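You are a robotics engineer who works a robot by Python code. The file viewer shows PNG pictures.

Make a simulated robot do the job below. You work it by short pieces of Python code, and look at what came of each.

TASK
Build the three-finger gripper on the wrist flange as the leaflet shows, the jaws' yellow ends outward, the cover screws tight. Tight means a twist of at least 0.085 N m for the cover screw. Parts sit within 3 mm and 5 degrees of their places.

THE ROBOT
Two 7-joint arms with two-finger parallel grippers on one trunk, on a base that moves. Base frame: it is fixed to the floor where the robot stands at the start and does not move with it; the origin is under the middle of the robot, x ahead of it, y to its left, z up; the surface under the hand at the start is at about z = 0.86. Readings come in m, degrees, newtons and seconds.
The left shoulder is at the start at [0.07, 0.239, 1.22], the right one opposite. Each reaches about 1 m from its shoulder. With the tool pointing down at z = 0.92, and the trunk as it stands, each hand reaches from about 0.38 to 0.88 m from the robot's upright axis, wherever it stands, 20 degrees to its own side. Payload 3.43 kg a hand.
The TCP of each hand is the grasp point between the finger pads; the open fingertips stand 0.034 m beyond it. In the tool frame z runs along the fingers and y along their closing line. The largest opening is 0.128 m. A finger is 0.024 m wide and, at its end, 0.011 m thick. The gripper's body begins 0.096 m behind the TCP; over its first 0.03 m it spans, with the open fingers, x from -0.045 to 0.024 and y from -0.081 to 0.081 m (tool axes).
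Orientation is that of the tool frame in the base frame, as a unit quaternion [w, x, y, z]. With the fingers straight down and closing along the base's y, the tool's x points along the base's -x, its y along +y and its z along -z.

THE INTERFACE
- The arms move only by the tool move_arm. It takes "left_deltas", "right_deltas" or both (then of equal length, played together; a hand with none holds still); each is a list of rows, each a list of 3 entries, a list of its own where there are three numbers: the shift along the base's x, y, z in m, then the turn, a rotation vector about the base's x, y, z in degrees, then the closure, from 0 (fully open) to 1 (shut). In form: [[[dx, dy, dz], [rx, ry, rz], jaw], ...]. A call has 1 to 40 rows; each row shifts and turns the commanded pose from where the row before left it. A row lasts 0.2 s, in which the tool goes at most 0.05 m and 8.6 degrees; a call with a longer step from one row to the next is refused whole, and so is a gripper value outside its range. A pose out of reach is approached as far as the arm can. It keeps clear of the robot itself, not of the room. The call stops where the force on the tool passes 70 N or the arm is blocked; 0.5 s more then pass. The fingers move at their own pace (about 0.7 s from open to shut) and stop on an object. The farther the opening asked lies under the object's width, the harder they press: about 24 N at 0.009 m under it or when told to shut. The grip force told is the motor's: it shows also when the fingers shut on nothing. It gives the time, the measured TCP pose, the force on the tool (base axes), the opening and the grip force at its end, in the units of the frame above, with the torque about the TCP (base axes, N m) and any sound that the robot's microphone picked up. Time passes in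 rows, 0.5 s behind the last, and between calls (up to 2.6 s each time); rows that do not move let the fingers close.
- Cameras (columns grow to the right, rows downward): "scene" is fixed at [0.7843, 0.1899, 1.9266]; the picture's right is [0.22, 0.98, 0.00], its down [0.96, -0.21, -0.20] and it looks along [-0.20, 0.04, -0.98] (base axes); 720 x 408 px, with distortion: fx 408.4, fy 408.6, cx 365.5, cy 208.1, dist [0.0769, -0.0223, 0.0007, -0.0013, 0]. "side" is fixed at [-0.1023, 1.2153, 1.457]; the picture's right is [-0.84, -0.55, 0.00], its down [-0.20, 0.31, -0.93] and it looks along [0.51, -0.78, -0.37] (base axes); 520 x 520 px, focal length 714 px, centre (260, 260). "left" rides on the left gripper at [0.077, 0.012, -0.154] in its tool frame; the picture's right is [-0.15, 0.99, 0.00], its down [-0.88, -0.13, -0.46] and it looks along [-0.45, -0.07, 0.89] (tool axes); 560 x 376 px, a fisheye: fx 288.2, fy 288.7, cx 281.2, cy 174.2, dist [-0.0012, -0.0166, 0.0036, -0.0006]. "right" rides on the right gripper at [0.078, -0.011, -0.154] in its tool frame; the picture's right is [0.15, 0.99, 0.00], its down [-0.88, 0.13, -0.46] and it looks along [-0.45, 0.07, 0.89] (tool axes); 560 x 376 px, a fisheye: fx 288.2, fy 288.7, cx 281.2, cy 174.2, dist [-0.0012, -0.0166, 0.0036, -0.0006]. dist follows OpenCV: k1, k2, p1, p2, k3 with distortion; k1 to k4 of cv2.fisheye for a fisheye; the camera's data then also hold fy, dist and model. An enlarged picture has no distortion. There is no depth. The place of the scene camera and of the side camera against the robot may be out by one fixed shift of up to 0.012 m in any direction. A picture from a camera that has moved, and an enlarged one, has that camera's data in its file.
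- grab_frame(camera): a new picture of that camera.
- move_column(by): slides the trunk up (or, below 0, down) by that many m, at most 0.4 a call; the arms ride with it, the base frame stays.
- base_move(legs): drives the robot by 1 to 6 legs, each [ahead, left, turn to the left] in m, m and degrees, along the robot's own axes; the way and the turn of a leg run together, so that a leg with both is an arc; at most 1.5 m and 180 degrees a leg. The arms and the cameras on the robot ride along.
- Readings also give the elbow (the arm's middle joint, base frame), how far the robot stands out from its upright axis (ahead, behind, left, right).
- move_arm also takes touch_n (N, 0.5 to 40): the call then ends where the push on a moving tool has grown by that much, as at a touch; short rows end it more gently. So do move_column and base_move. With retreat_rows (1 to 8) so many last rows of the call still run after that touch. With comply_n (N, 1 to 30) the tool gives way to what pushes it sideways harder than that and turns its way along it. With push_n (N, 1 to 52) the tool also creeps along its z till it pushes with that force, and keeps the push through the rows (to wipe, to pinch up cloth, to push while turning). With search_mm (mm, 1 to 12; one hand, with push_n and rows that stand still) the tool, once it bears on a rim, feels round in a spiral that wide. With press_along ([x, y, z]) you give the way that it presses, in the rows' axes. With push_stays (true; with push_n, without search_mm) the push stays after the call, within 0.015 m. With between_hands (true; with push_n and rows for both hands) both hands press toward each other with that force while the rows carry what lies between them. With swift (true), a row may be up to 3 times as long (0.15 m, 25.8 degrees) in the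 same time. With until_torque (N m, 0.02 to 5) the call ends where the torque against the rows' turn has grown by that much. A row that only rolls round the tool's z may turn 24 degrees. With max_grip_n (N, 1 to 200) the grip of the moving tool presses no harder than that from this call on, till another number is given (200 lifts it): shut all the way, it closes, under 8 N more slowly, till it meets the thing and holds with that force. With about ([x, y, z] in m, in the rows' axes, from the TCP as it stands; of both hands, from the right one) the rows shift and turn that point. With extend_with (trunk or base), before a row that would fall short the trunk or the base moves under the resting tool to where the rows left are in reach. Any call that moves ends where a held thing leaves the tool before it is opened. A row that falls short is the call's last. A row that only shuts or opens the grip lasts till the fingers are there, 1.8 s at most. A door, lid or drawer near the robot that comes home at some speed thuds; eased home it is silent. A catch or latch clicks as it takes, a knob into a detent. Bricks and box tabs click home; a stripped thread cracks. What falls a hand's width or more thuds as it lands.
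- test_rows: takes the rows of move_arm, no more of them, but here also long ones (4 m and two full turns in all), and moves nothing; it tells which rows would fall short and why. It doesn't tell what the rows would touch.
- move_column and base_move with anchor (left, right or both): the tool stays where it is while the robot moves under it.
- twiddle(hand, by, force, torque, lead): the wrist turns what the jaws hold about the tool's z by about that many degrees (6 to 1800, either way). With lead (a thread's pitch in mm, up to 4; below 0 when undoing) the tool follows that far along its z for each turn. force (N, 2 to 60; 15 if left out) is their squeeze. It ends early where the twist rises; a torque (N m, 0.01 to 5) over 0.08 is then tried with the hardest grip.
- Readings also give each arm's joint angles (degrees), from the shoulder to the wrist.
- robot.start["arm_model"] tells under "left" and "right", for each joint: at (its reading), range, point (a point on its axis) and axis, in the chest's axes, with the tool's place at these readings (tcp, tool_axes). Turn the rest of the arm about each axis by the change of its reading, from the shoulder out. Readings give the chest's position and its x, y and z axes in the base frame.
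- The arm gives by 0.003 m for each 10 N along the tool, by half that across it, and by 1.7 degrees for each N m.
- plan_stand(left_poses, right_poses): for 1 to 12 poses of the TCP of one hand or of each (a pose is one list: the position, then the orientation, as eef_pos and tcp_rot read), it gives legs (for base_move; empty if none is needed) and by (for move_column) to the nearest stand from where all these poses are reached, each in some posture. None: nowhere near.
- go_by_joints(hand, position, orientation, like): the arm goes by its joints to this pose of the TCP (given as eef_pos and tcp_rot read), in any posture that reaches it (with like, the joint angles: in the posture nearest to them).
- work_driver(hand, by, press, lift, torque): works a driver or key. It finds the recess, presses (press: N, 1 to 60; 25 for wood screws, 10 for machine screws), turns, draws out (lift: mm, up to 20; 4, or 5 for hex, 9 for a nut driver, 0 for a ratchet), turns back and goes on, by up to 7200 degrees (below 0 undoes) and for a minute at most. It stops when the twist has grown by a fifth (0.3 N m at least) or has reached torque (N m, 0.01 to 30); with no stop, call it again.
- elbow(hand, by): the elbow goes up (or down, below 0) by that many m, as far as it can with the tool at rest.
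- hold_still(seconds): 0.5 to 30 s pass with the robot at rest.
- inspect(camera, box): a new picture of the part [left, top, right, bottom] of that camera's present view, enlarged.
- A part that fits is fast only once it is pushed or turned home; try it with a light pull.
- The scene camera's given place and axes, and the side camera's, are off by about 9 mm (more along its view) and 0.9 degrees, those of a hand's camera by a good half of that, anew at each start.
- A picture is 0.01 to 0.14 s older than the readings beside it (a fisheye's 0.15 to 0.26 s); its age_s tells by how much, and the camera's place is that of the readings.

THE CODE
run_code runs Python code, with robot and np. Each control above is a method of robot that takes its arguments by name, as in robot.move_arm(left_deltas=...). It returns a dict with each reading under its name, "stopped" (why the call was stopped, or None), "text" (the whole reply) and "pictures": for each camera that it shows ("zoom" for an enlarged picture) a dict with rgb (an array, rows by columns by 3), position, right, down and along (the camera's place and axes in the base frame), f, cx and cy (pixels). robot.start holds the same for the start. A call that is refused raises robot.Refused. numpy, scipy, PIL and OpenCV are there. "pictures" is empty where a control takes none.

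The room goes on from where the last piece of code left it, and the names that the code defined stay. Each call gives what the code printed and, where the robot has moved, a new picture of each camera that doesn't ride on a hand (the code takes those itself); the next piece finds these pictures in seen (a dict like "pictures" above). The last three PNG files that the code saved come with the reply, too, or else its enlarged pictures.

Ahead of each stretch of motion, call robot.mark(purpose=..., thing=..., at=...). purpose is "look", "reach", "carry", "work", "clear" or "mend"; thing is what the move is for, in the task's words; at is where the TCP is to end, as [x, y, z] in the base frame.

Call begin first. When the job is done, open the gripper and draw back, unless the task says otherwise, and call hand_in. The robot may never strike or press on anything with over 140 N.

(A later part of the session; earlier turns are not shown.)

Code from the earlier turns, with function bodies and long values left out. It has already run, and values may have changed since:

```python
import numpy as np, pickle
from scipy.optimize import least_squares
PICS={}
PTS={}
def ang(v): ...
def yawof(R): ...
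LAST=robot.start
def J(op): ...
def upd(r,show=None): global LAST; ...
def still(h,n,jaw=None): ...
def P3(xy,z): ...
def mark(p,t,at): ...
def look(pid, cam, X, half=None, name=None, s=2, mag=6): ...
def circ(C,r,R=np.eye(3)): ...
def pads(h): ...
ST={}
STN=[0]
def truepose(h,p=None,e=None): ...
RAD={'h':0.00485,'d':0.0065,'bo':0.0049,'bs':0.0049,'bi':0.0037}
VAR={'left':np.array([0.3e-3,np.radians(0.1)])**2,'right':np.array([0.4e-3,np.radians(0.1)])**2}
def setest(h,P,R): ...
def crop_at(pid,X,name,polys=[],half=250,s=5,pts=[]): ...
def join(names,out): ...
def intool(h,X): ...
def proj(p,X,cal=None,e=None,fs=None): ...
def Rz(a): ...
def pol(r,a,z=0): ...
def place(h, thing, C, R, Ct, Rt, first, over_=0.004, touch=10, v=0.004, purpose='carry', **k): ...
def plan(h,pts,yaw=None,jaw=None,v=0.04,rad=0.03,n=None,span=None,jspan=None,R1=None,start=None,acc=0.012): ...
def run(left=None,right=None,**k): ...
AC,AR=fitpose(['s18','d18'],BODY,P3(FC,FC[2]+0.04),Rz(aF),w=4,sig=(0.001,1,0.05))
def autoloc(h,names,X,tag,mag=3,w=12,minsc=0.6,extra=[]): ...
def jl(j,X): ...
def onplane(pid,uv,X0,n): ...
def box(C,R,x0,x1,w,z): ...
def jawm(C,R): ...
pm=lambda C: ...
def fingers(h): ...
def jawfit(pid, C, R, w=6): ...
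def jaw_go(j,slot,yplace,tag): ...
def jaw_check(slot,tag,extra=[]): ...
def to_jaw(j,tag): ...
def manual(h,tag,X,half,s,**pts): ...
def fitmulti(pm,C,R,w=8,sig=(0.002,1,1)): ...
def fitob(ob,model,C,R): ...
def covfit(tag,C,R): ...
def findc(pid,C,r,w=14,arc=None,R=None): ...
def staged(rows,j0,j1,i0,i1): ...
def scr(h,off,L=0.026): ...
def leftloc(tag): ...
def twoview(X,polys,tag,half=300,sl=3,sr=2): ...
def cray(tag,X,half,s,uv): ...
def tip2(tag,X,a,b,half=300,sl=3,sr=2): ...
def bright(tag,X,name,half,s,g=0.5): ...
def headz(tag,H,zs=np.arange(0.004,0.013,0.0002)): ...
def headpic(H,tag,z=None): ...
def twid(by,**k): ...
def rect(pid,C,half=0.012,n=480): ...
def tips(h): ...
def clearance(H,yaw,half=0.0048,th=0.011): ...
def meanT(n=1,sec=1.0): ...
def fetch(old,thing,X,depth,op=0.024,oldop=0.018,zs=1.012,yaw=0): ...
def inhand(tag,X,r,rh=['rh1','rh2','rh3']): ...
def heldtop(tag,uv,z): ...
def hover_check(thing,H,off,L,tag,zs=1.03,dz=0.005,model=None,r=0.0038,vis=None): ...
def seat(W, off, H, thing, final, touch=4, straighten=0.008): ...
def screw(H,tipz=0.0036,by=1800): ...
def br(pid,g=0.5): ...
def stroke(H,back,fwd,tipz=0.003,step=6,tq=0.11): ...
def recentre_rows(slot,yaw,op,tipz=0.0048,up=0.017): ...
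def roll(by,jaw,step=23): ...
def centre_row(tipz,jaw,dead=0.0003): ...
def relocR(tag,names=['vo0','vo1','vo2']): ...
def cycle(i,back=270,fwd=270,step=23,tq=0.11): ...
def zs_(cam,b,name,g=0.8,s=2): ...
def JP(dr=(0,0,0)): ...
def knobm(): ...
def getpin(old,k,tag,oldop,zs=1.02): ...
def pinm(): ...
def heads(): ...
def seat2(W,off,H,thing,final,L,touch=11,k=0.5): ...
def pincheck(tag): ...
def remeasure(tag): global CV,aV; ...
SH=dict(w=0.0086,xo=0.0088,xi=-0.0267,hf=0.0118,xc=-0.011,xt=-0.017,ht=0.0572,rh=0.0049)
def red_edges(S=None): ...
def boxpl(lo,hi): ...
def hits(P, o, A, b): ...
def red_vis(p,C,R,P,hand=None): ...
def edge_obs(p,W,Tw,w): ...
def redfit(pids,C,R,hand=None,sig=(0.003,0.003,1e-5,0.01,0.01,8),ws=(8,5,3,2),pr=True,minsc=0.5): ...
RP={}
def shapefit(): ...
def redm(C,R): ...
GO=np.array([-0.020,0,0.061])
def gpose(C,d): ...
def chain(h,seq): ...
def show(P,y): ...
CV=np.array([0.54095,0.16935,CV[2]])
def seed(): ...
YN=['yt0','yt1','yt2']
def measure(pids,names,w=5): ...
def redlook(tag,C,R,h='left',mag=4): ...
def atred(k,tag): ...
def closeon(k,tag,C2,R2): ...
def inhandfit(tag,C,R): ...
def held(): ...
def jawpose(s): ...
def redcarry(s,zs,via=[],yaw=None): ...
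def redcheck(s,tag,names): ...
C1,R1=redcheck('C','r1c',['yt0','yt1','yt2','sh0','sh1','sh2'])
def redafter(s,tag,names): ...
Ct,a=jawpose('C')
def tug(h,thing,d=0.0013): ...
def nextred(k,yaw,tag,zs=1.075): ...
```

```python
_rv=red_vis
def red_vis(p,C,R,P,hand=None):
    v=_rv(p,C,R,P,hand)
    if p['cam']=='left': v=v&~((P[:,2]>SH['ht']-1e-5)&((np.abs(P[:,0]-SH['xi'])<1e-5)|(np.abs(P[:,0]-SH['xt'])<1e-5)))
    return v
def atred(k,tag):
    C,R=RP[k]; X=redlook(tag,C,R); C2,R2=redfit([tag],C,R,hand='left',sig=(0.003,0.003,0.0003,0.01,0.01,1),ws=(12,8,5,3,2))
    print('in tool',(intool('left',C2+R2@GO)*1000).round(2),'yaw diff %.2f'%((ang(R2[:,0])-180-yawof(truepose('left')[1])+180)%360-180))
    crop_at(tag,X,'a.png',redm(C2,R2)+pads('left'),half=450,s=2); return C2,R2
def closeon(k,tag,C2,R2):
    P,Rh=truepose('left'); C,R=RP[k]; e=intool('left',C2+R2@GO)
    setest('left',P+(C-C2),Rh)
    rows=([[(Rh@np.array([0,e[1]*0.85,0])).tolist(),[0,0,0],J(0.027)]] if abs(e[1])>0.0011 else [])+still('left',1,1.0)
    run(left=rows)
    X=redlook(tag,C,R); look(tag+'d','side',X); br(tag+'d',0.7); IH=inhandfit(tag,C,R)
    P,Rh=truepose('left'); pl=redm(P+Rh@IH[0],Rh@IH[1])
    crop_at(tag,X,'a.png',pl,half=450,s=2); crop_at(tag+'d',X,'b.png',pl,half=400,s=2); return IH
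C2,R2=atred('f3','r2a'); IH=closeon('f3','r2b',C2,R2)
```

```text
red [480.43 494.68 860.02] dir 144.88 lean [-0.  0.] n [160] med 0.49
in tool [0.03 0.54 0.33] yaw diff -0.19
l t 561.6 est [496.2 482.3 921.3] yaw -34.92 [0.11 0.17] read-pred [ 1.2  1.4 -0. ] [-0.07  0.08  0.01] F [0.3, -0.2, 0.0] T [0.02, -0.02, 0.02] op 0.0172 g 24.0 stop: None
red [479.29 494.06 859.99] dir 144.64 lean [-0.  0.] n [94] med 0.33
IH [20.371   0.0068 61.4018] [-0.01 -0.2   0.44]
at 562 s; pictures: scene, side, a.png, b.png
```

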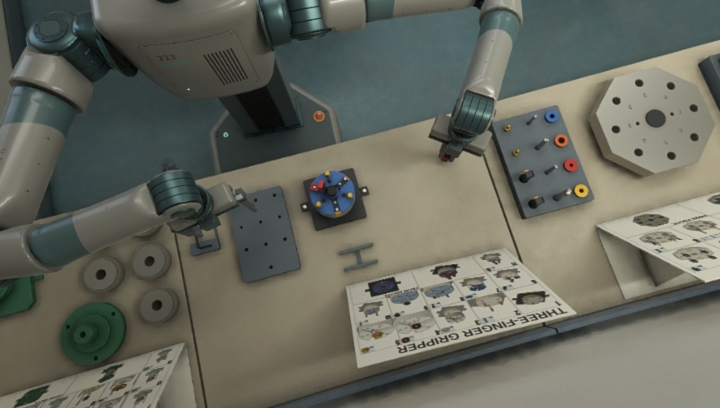

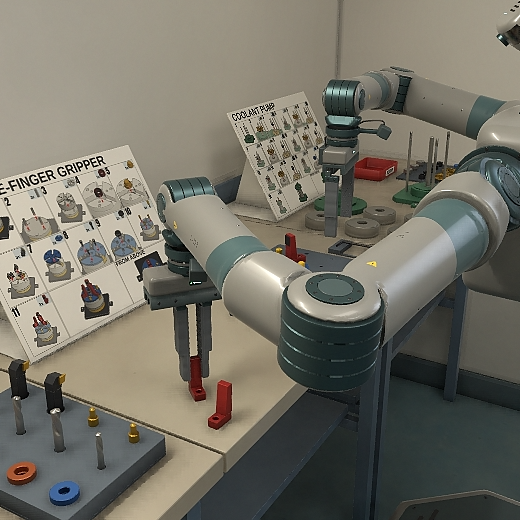

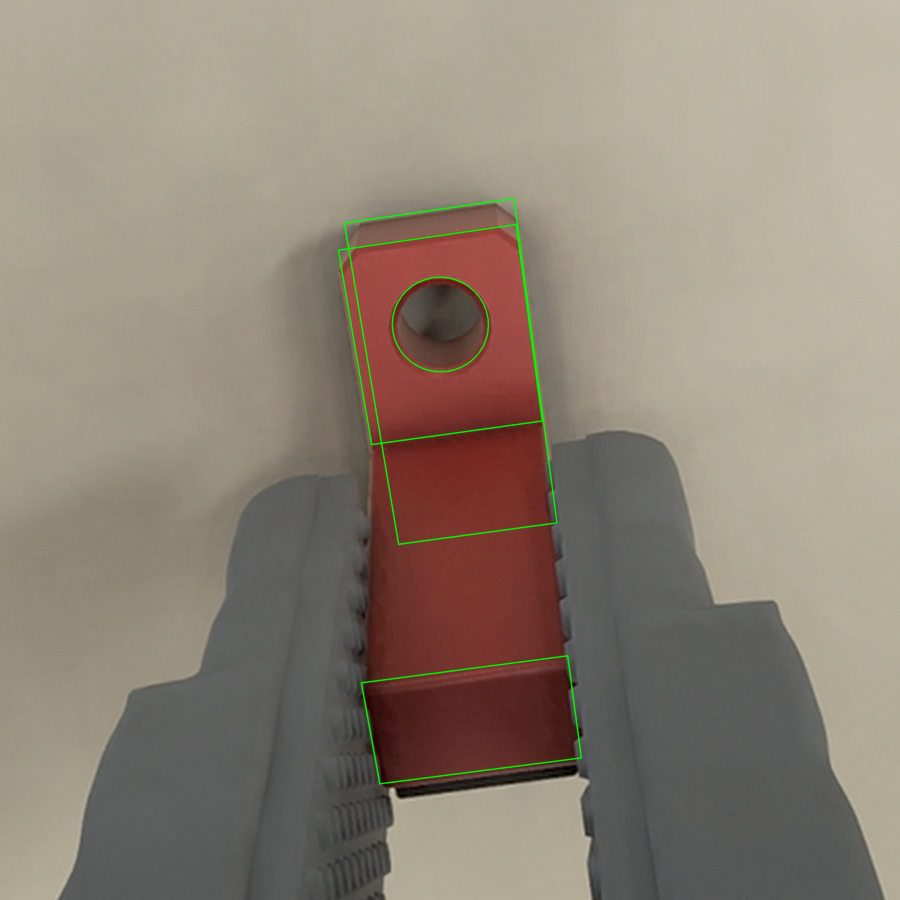

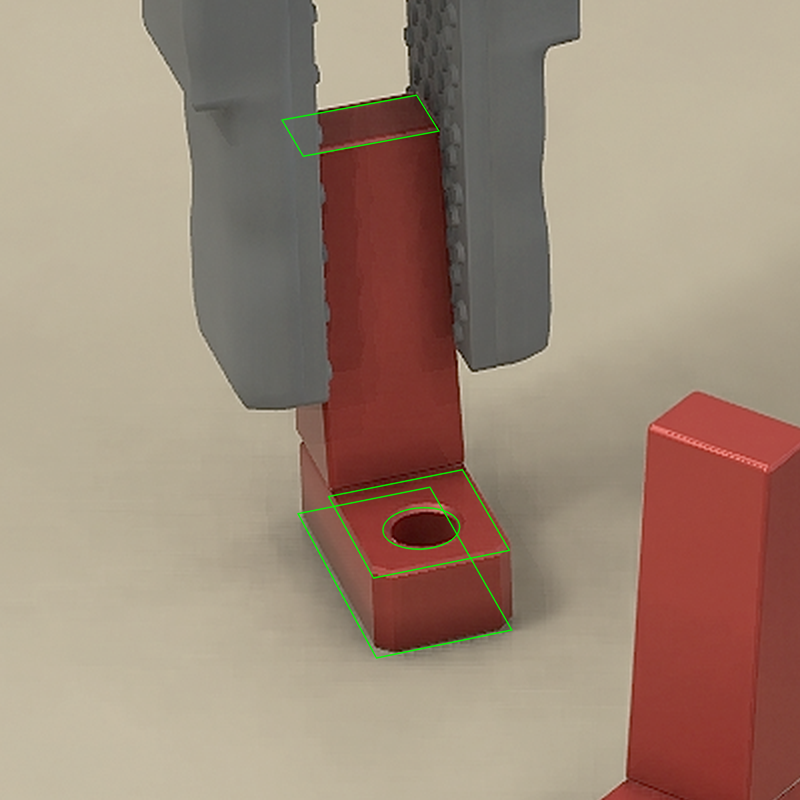

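```python
def redcheck(s,tag,names):
    Ct,a=jawpose(s)
    VAR['left']=np.array([1.5e-3,np.radians(0.25)])**2
    autoloc('left',names,Ct+pol(-0.015,a,0.01),tag+'l',mag=2.6,w=12,minsc=0.8)
    C,R=held(); X=redlook(tag+'h',C,R,mag=4); look(tag+'s','scene',Ct); look(tag+'d','side',Ct); br(tag+'d',0.7)
    C1,R1=redfit([tag+'h'],C,R,hand='left',sig=(0.002,0.002,0.0003,0.05,0.05,1.5),ws=(6,4,2))
    print('foot-target',((C1-Ct)*1000).round(2),'turn %.2f'%((ang(R1[:,0])-a+180)%360-180))
    pl=redm(C1,R1)+[(circ(PTS['g%sb'%s],0.0028),(255,0,255)),(circ(PTS['g%ss'%s],0.0018),(255,0,255))]+[(circ(PTS[k],0.0047),(0,255,255)) for k in YN]
    crop_at(tag+'h',X,'a.png',pl,half=450,s=2); crop_at(tag+'s',Ct+[0,0,0.015],'b.png',pl,half=400,s=4)
    crop_at(tag+'d',Ct+[0,0,0.015],'c.png',pl,half=400,s=3); return C1,R1
rows=redcarry('B',1.056,via=[np.array([0.510,0.33,1.056])]); pp=truepose('left')[0]+np.cumsum([x[0] for x in rows],0); print((pp*1000).round().tolist())
r=run(left=rows); print(r['left_joint angles'])
C1,R1=redcheck('B','r2c',['yt0','yt1','yt2','sh0','sh1','sh2'])
```

```text
[[496.0, 482.0, 927.0], [496.0, 482.0, 945.0], [497.0, 477.0, 974.0], [499.0, 448.0, 1000.0], [503.0, 412.0, 1018.0], [506.0, 376.0, 1034.0], [509.0, 339.0, 1049.0], [514.0, 301.0, 1056.0], [519.0, 261.0, 1056.0], [524.0, 222.0, 1055.0], [528.0, 194.0, 1048.0], [528.0, 190.0, 1031.0], [528.0, 190.0, 1026.0]]
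l t 564.7 est [ 529.1  189.8 1026.9] yaw -56.54 [0.17 0.05] read-pred [ 1.2 -0.1  1.7] [ 0.31  0.09 -0.18] F [0.3, -0.7, -0.7] T [0.01, -0.01, 0.0] op 0.0172 g 23.7 stop: None
[-46.0, 132.0, 59.5, 134.9, 113.2, -74.5, 19.4]
r2cl [('yt0', [3.2, 4.4], 1.03), ('yt1', [-1.2, 6.0], 0.99), ('yt2', [1.0, 5.0], 0.92), ('sh2', [0.8, 2.6], 1.0)]
loc left [ 528.49  190.35 1023.72] yaw -56.60 [ 0.02 -0.11] shift [-0.62  0.54 -3.2 ] [-0.16 -0.16 -0.07] res {'yt0': 1.3, 'yt1': 1.4, 'yt2': 0.2, 'sh2': 2.0}
red [517.58 207.36 962.34] dir 123.05 lean [-0.23  0.15] n [94] med 0.54
foot-target [ 0.69  0.52 14.24] turn -0.07
at 565 s; pictures: scene, side, a.png, b.png, c.png
```

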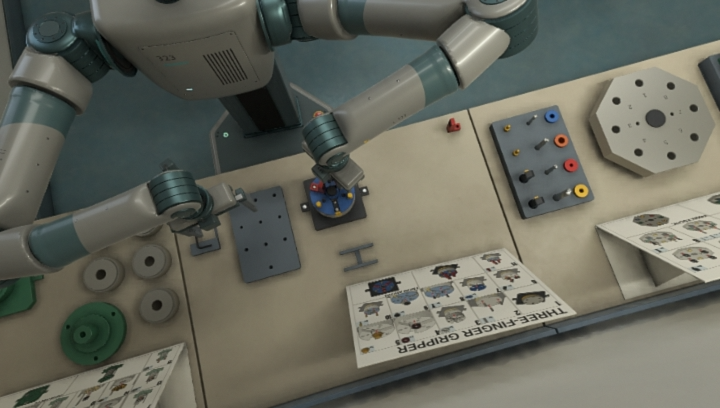

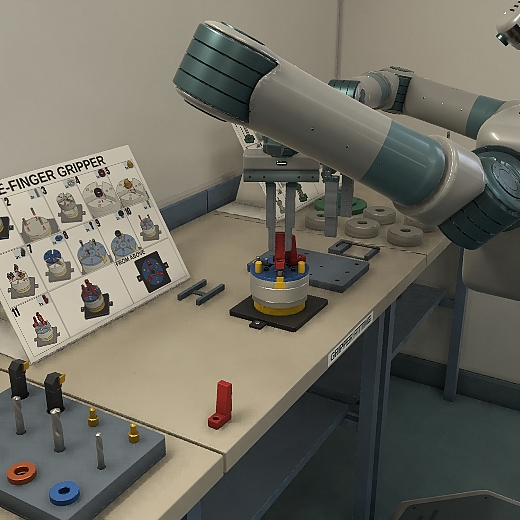

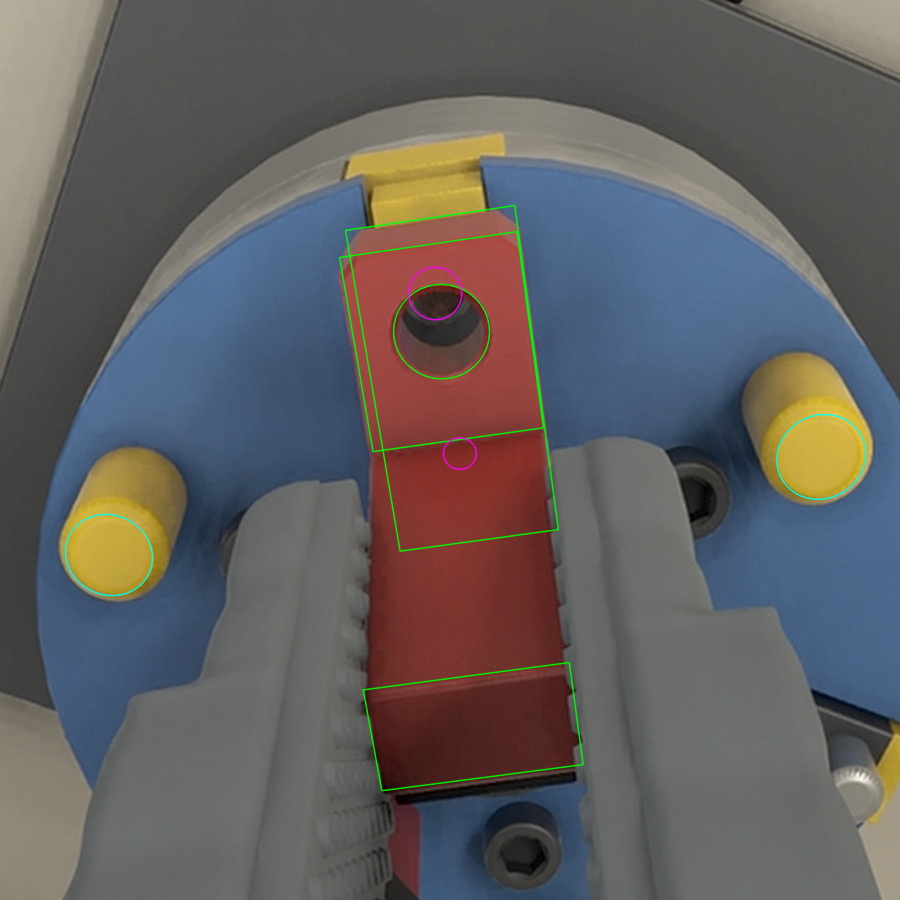

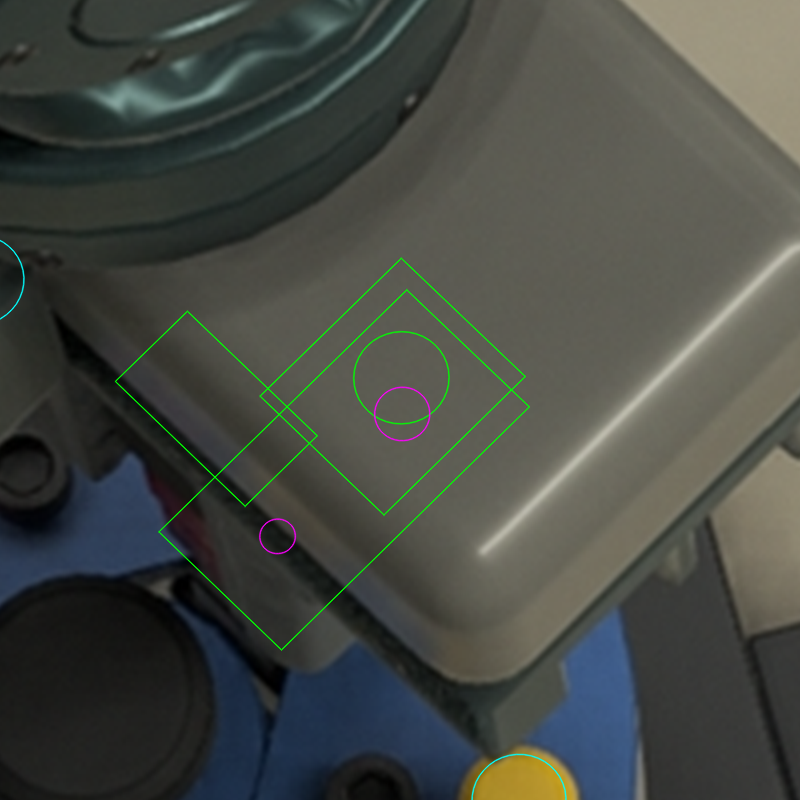

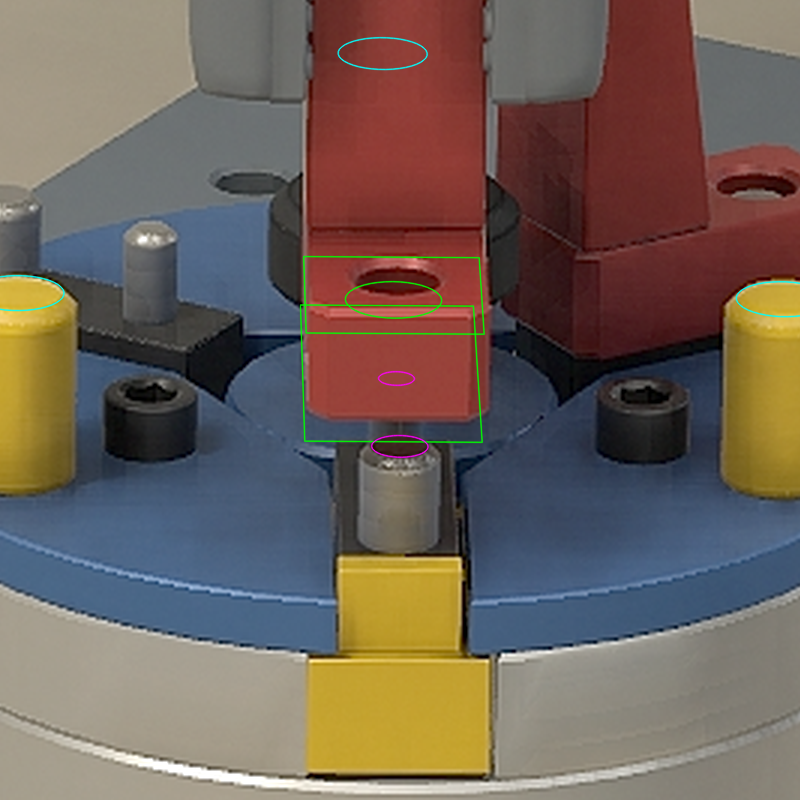

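```python
RAD['yt']=[(0.0044,0),(0.006,-0.0013)]
def joint(s,tag,names,C1,R1):
    global IH
    P,Rh=truepose('left'); IH=((C1-P)@Rh,Rh.T@R1); Ct,a=jawpose(s); key=(STN[0],'left')
    pl=PICS[tag+'l']; pd=PICS[tag+'d']; ob=[]
    for k in names:
        c,b,sc=findc(tag+'l',PTS[k],RAD[k.rstrip('0123456789')],4); ob.append((PTS[k],c)); print(k,b,round(sc,2),end='; ')
    M_,T_=red_edges(); e=ST[key].copy(); e0=e.copy(); e0[3:]=0.3*e0[3:]; sg=np.r_[[0.003]*3,np.radians([0.2,0.2,0.4])]
    for w in(9,6,3,2):
        C,R=held(); v=red_vis(pd,C,R,M_,'left'); q,nr,sc=edge_obs(pd,C+M_[v]@R.T,T_[v]@R.T,w); m=sc>0.5
        def f(e):
            P,Rh=truepose('left',None,e); C=P+Rh@IH[0]; R=Rh@IH[1]
            return np.concatenate([(proj(pl,X,None,e)-c)/0.7 for X,c in ob]+[((proj(pd,C+M_[v][m]@R.T)-q[m])*nr[m]).sum(1)/2.5,(e-e0)/sg])
        sol=least_squares(f,e,x_scale=0.001,loss='soft_l1'); e=sol.x; ST[key]=e.copy()
    C,R=held(); print('\nhand',(truepose('left')[0]*1000).round(2),'foot-target',((C-Ct)*1000).round(2),'radial/lateral',(((C-Ct)@Rz(a))*1000).round(2),'turn %.2f'%((ang(R[:,0])-a+180)%360-180),sol.fun[:2*len(ob)].round(1))
    pls=redm(C,R)+[(circ(PTS['g%sb'%s],0.0028),(255,0,255)),(circ(PTS['g%ss'%s],0.0018),(255,0,255))]+[(circ(PTS[k],0.0044),(0,255,255)) for k in YN]
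    crop_at(tag+'h',C+R@[-0.008,0,0.025],'a.png',pls,half=450,s=2); crop_at(tag+'d',Ct+[0,0,0.015],'c.png',pls,half=400,s=3); return C,R
C1,R1=joint('B','r2c',['yt0','yt1','yt2','sh2'],C1,R1)
```

```text
yt0 [-0.4 -0.2] 1.09; yt1 [0.8 0.2] 1.04; yt2 [ 0.2 -0.8] 1.02; sh2 [-0. -2.] 1.0; 
hand [ 528.01  190.69 1026.11] foot-target [ 0.14  1.1  16.72] radial/lateral [ 0.85 -0.72 16.72] turn -0.02 [-0.1  0.1  1.3 -1.   0.1 -0.8  0.4  1.6]
at 565 s; pictures: a.png, c.png
```

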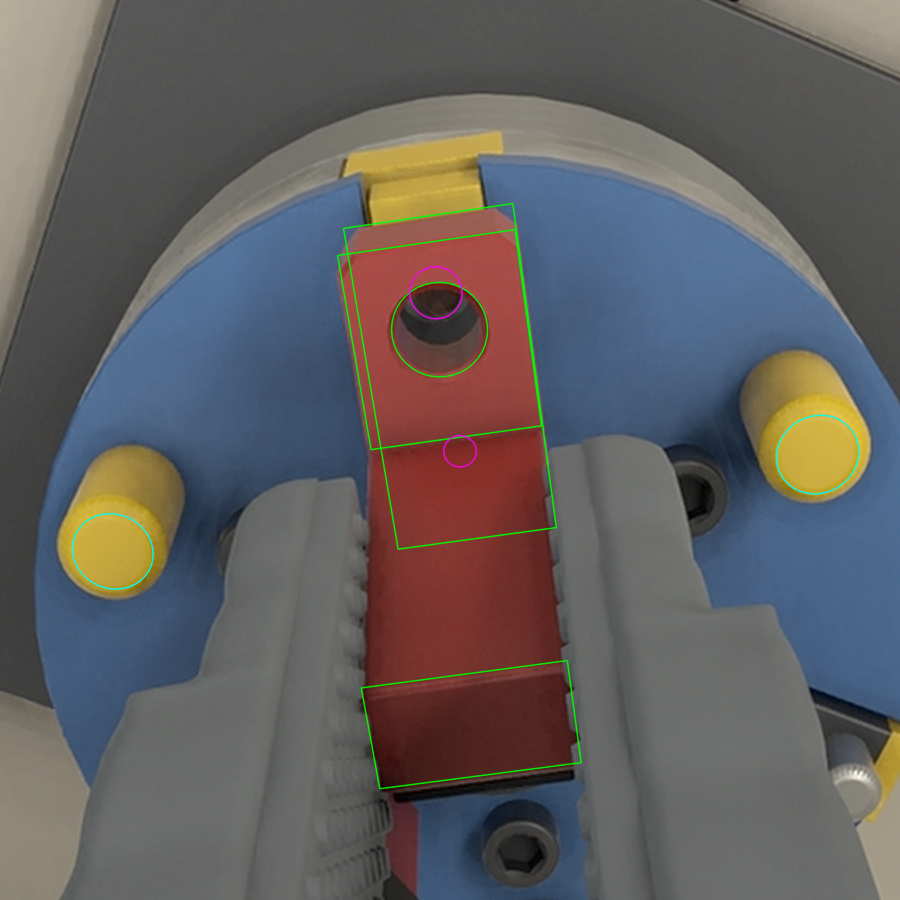

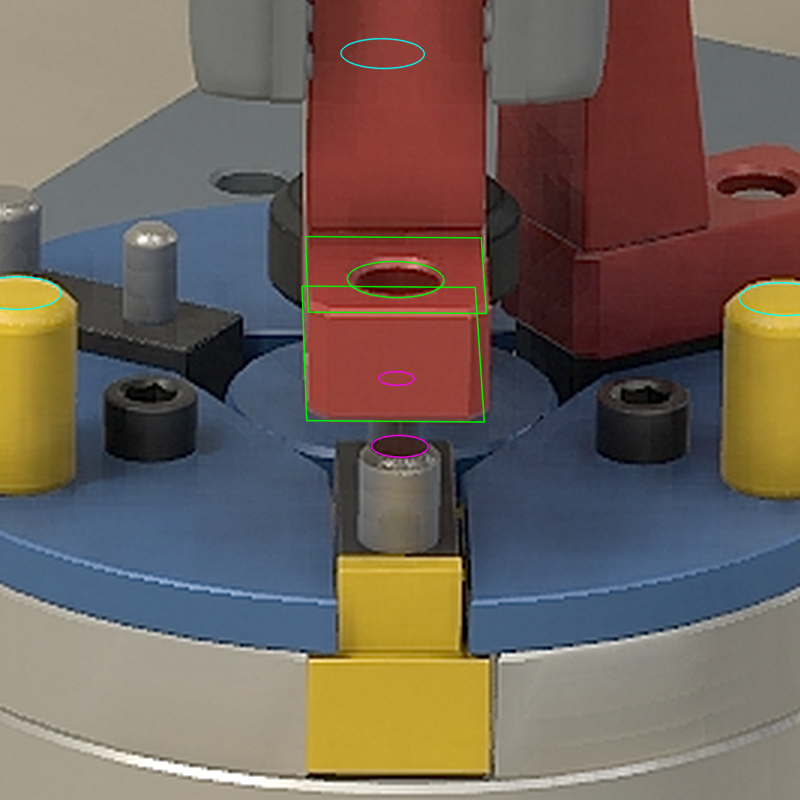

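```python
Ct,a=jawpose('B'); Ce=Ct+Rz(a)@np.array([0.00045,-0.00045,(C1-Ct)[2]])
r=place('left','red finger',Ce,R1,Ct,Rz(a),first=0.004,over_=0.006,touch=11,v=0.003)
C2,R2=redafter('B','r2e',['yt0','yt1','yt2','sh2'])
if 'snap' in r['text']: r=tug('left','red finger')
```

```text
l t 567.0 est [ 529.2  188.7 1009.3] yaw -56.60 [0.33 0.11] read-pred [0. 0. 0.] [ 0.11  0.24 -0.06] F [0.0, 0.3, -0.4] T [-0.01, -0.02, 0.0] op 0.0172 g 24.0 stop: stopped in row 8 (left hand): the force on the tool changed by as much as was asked; the commanded pose now lies on the row's line, as far along as the tool got
   >> heard: snap | stopped in row 8 (left hand): the force on the tool changed by as much as was asked; the commanded pose now lies on the row's line, as far along as the tool got
left to go [ 1.1 -1.5 -0.1]
r2el [('yt0', [2.2, 3.4], 1.08), ('yt1', [1.0, 3.6], 1.05), ('yt2', [1.8, 3.6], 1.02), ('sh2', [1.4, 1.8], 1.0)]
loc left [ 528.4   189.15 1008.09] yaw -56.63 [0.28 0.08] shift [-0.8   0.45 -1.21] [-0.05 -0.03 -0.03] res {'yt0': 0.2, 'yt1': 0.3, 'yt2': 0.3, 'sh2': 1.3}
red [517.19 206.71 948.7 ] dir 123.08 lean [-0.65  0.98] n [94, 131] med 0.47
foot-target [ 0.3  -0.13  0.6 ] turn -0.05 r 44.28
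l t 567.9 est [ 528.5  189.1 1009.5] yaw -56.63 [0.29 0.09] read-pred [ 0.9 -0.5  1.4] [0.08 0.11 0.01] F [-0.3, 0.2, -0.5] T [0.01, -0.05, -0.02] op 0.0172 g 23.9 stop: None
mean force [-0.03, -0.17, -1.54] [0.5293, 0.1886, 1.0108]
at 568 s; pictures: scene, side, a.png, c.png
```

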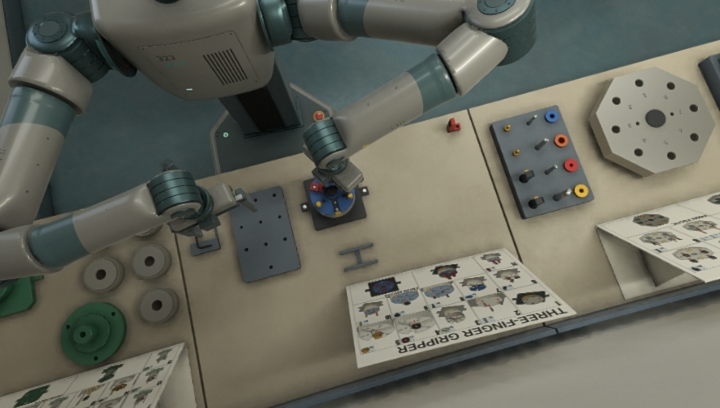

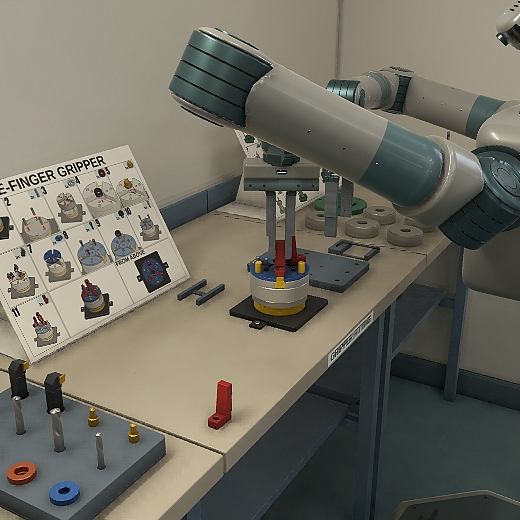

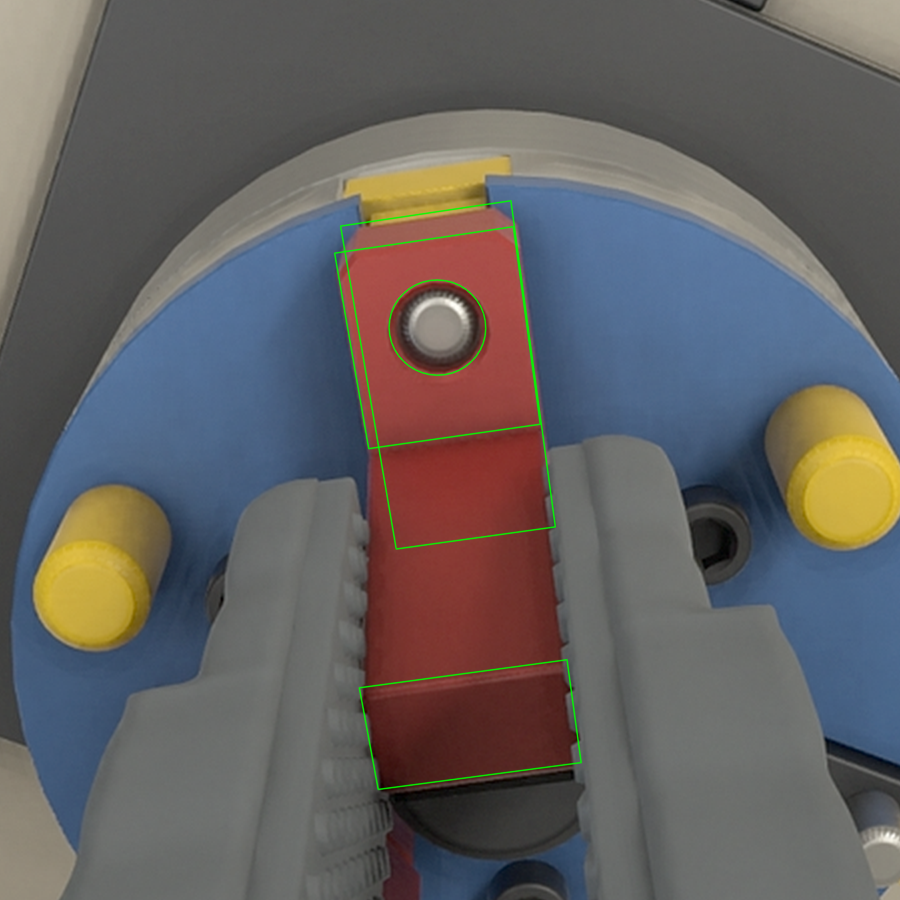

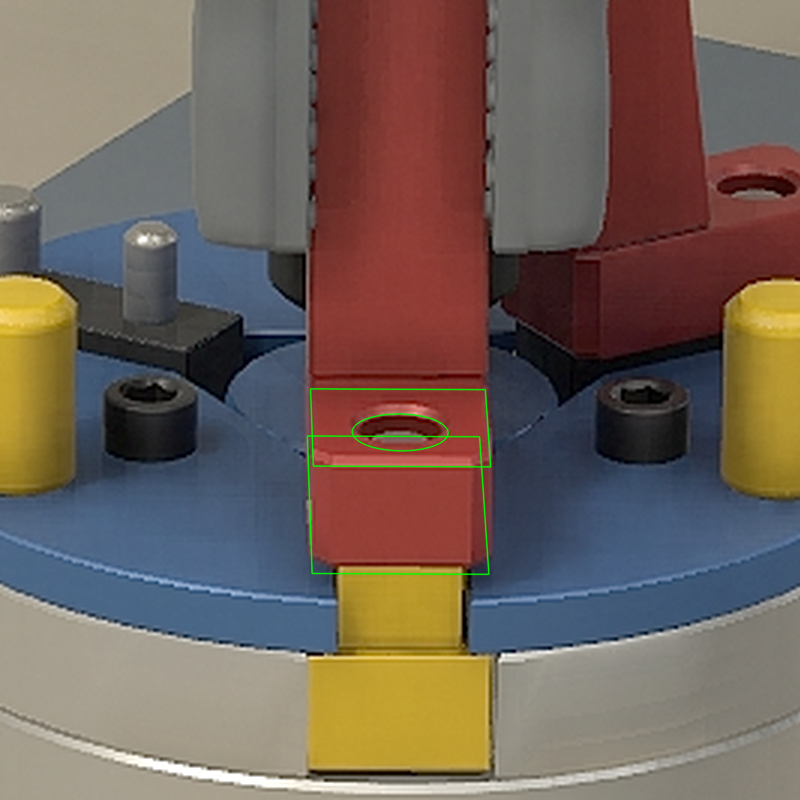

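```python
look('r2fd','side',Ct); br('r2fd',0.7); X=Ct+pol(0.008,a,0.0)
crop_at('r2ed',X,'t1.png',[],half=350,s=6); crop_at('r2fd',X,'t2.png',[],half=350,s=6); join(['t1.png','t2.png'],'c.png')
r=robot.hold_still(seconds=1.0); upd(r); print(r['left_mean force'],r['left_wrist_force'],r['left_eef_pos'],r['right_mean force'])
```

```text
[-0.05, -0.15, -1.94] [0.3, 0.3, -2.7] [0.5293, 0.1886, 1.0108] [0.03, -0.04, 0.07]
at 569 s; pictures: scene, side, c.png
```

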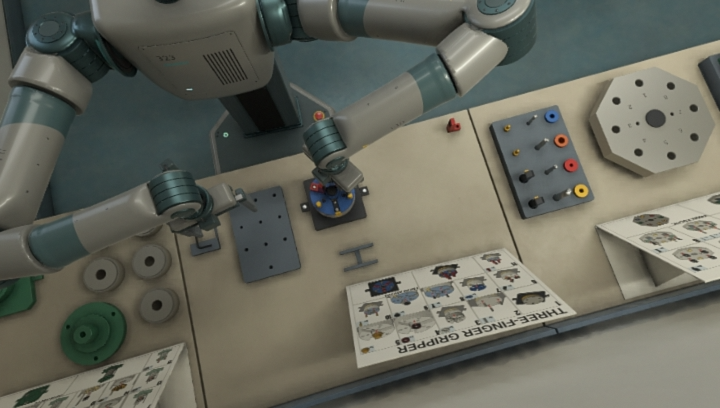

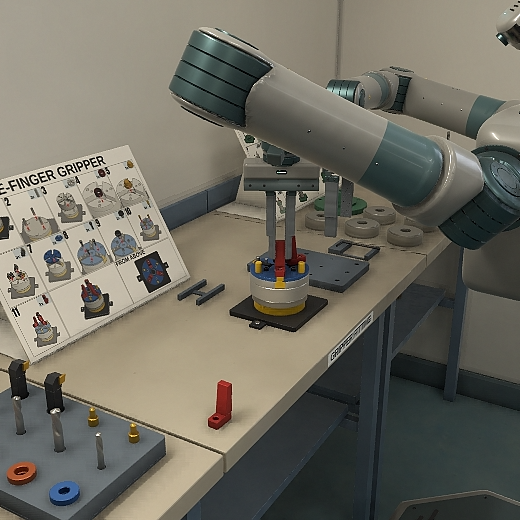

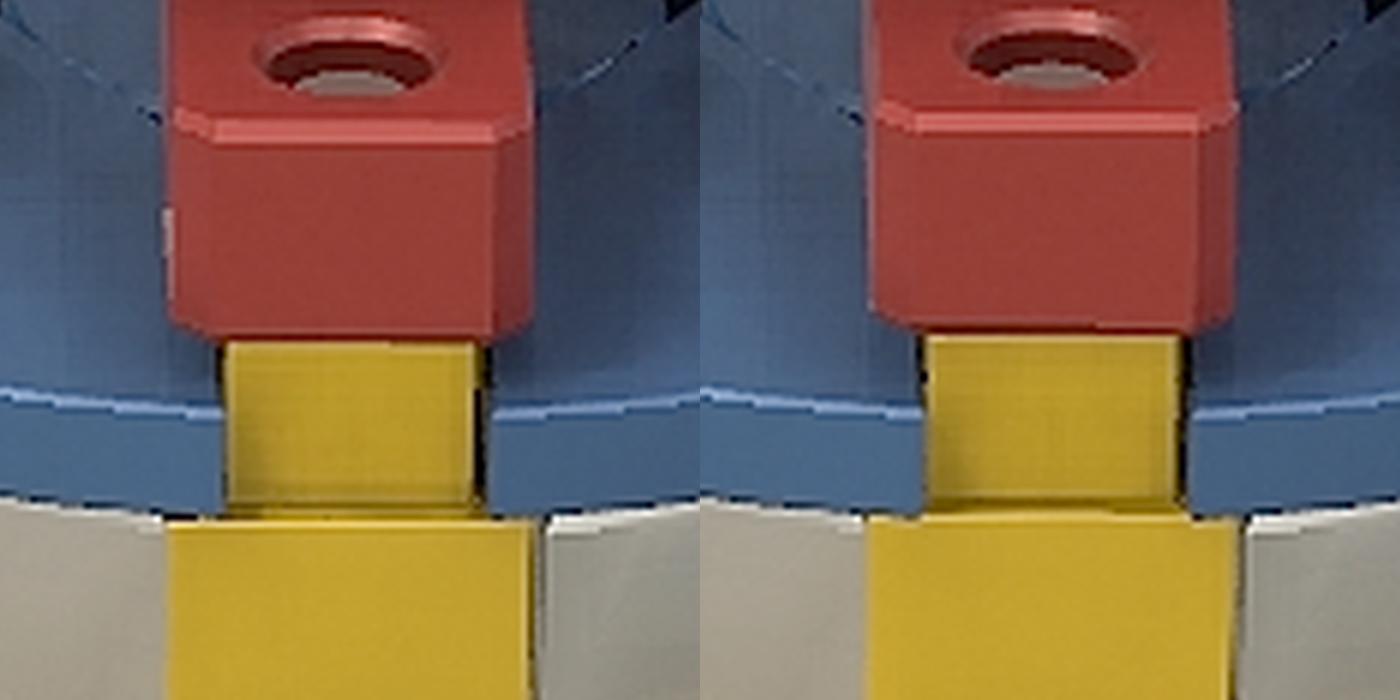

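```python
C2,R2=nextred('f2',-91,'r3a')
look('r3as','scene',AC); crop_at('r3as',AC,'b.png',JP(),half=450,s=3)
```

```text
l t 569.7 est [ 528.5  189.1 1009.7] yaw -56.64 [0.22 0.12] read-pred [-0.3  0.2  1.4] [-0.54  0.17 -0.09] F [0.7, 0.1, -0.6] T [-0.02, 0.02, 0.03] op 0.0262 g 0.0 stop: None
[[528.0, 189.0, 1015.0], [528.0, 189.0, 1032.0], [528.0, 190.0, 1059.0], [518.0, 219.0, 1075.0], [506.0, 255.0, 1075.0], [494.0, 290.0, 1068.0], [482.0, 325.0, 1057.0], [470.0, 360.0, 1046.0], [458.0, 394.0, 1035.0], [446.0, 429.0, 1023.0], [434.0, 464.0, 1012.0], [422.0, 498.0, 1000.0], [416.0, 516.0, 970.0], [416.0, 516.0, 943.0], [416.0, 516.0, 927.0], [416.0, 516.0, 921.0]]
l t 573.4 est [416.  516.2 922.7] yaw -90.68 [-0.19  0.1 ] read-pred [-0.4  0.7  1.9] [-0.32  0.16  0.07] F [-0.1, 0.9, 0.5] T [-0.04, -0.01, 0.02] op 0.0344 g 0.0 stop: None
[-50.8, 71.5, 65.6, 129.8, 89.6, -107.5, -66.6]
red [416.75 537.82 860.  ] dir 89.63 lean [0. 0.] n [160] med 0.45
in tool [1.63 0.65 1.64] yaw diff 0.31
at 573 s; pictures: scene, side, a.png, b.png
```

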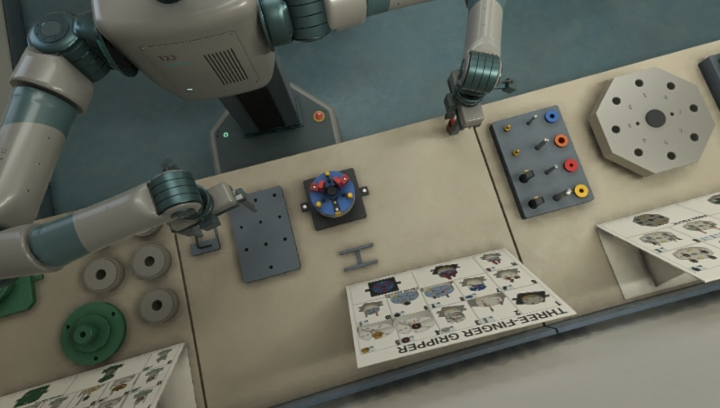

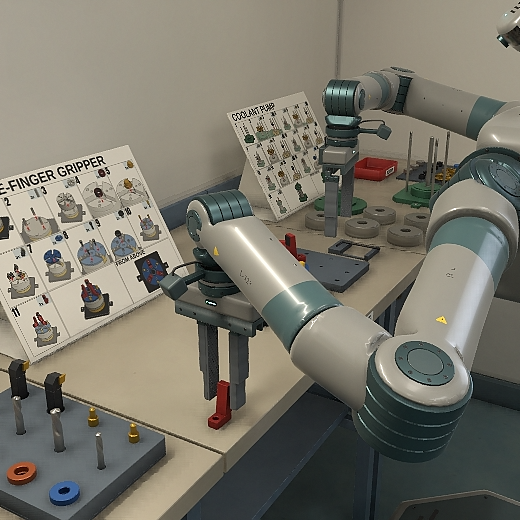

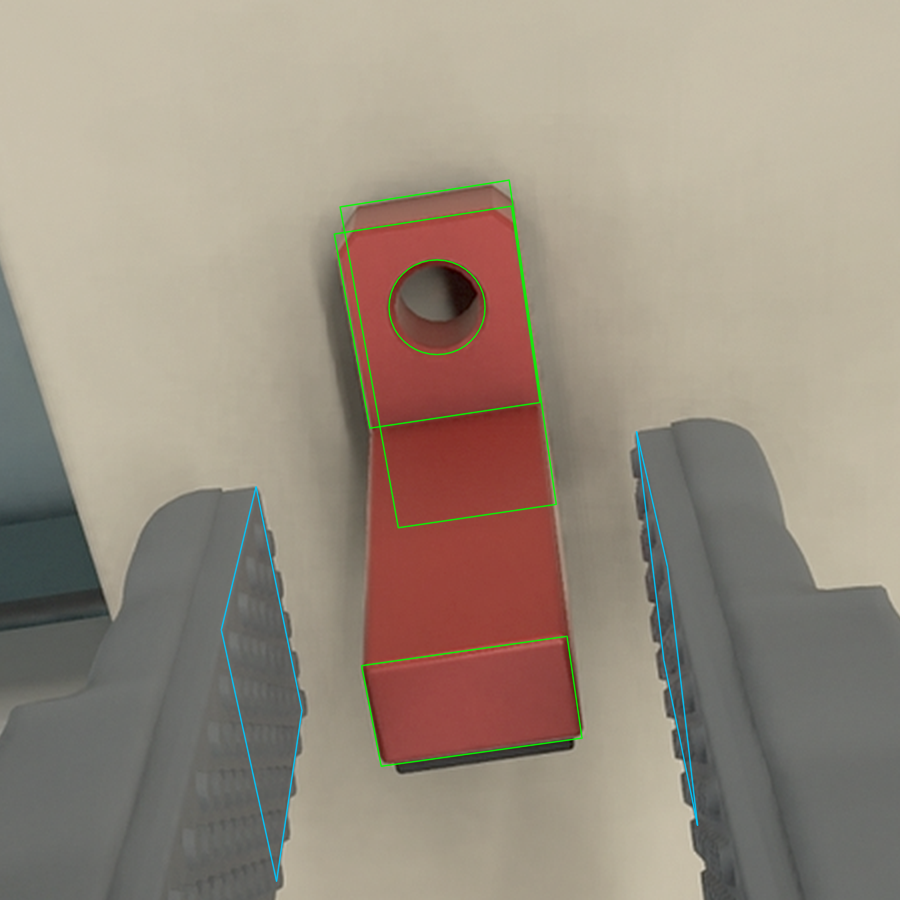

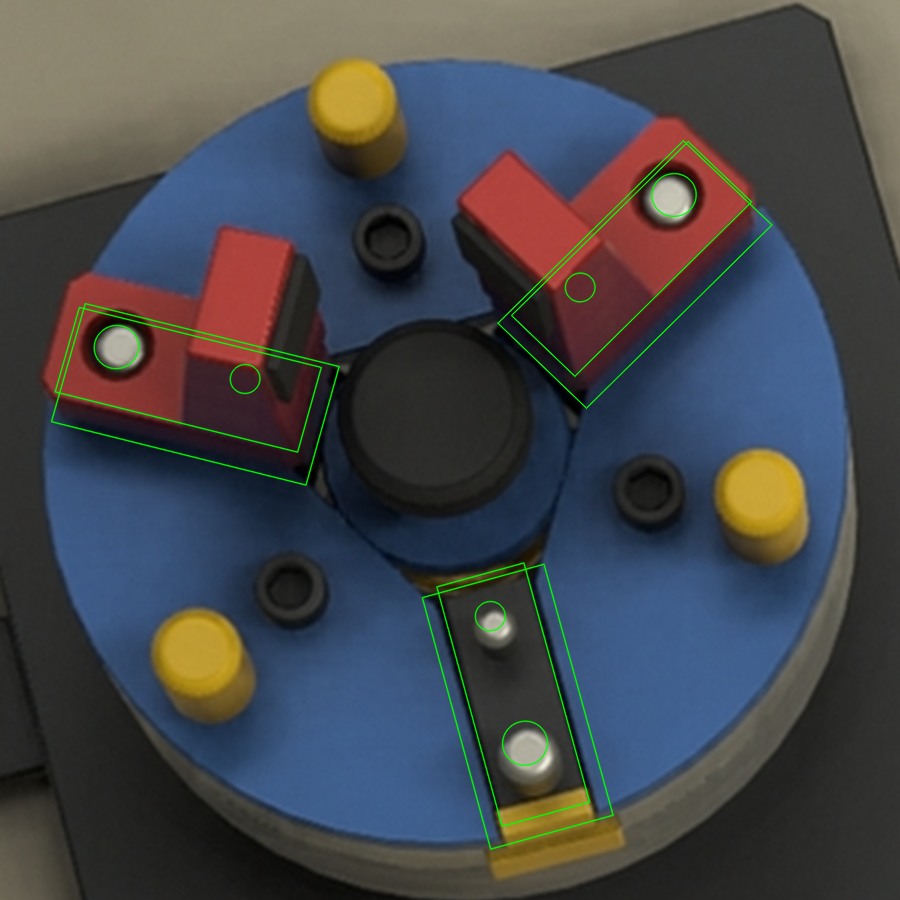

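```python
IH=closeon('f2','r3b',C2,R2)
assert abs(LAST['left_opening']-0.017)<0.001 and abs(IH[0][1])<0.001
rows=redcarry('A',1.08,via=[np.array([0.53,0.31,1.08])],yaw=-177); pp=truepose('left')[0]+np.cumsum([x[0] for x in rows],0); print((pp*1000).round().tolist(),sum(x[1][2] for x in rows))
r=run(left=rows); print(r['left_joint angles'])
C1,R1=redcheck('A','r3c',['yt0','yt1','yt2','sh0','sh1','sh2'])
```

```text
l t 574.0 est [415.7 515.1 922.7] yaw -90.67 [-0.24  0.12] read-pred [-0.2  2.3  0.2] [-0.13  0.07  0.03] F [-0.8, 0.0, 1.5] T [0.08, 0.0, 0.03] op 0.017 g 23.9 stop: None
red [415.57 536.31 860.06] dir 89.29 lean [0. 0.] n [94] med 0.54
IH [21.4959 -0.234  62.5702] [-0.12  0.24  0.04]
[[416.0, 515.0, 929.0], [416.0, 515.0, 946.0], [419.0, 510.0, 974.0], [433.0, 484.0, 999.0], [450.0, 453.0, 1014.0], [465.0, 427.0, 1026.0], [478.0, 403.0, 1037.0], [491.0, 381.0, 1047.0], [503.0, 359.0, 1057.0], [514.0, 337.0, 1067.0], [526.0, 314.0, 1075.0], [536.0, 287.0, 1079.0], [544.0, 257.0, 1080.0], [553.0, 221.0, 1080.0], [562.0, 184.0, 1074.0], [566.0, 171.0, 1050.0], [566.0, 171.0, 1033.0], [566.0, 171.0, 1027.0]] -86.54672239270919
l t 578.1 est [ 567.5  171.2 1026.6] yaw -177.24 [-0.09 -0.  ] read-pred [ 1.7  0.3 -0.1] [-0.11 -0.   -0.04] F [0.1, -0.1, 0.1] T [-0.04, 0.0, -0.04] op 0.017 g 23.7 stop: None
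[-53.4, 134.4, 66.1, 128.1, 111.9, -78.0, -102.2]
r3cl [('yt0', [4.6, -2.6], 1.11), ('yt1', [3.8, -1.6], 1.03), ('yt2', [5.8, -2.8], 0.98), ('sh1', [2.2, -6.2], 1.12), ('sh2', [3.8, -2.0], 0.96)]
loc left [ 566.61  172.96 1026.43] yaw -177.16 [-0.1  -0.04] shift [-0.88  1.8  -0.18] [-0.01 -0.04  0.08] res {'yt0': 0.3, 'yt1': 0.3, 'yt2': 0.8, 'sh2': 0.8}
red [588.07 173.89 963.91] dir 2.74 lean [-0.28  0.21] n [95] med 0.58
foot-target [ 0.66  1.76 15.81] turn 0.00
at 578 s; pictures: scene, side, a.png, b.png, c.png
```

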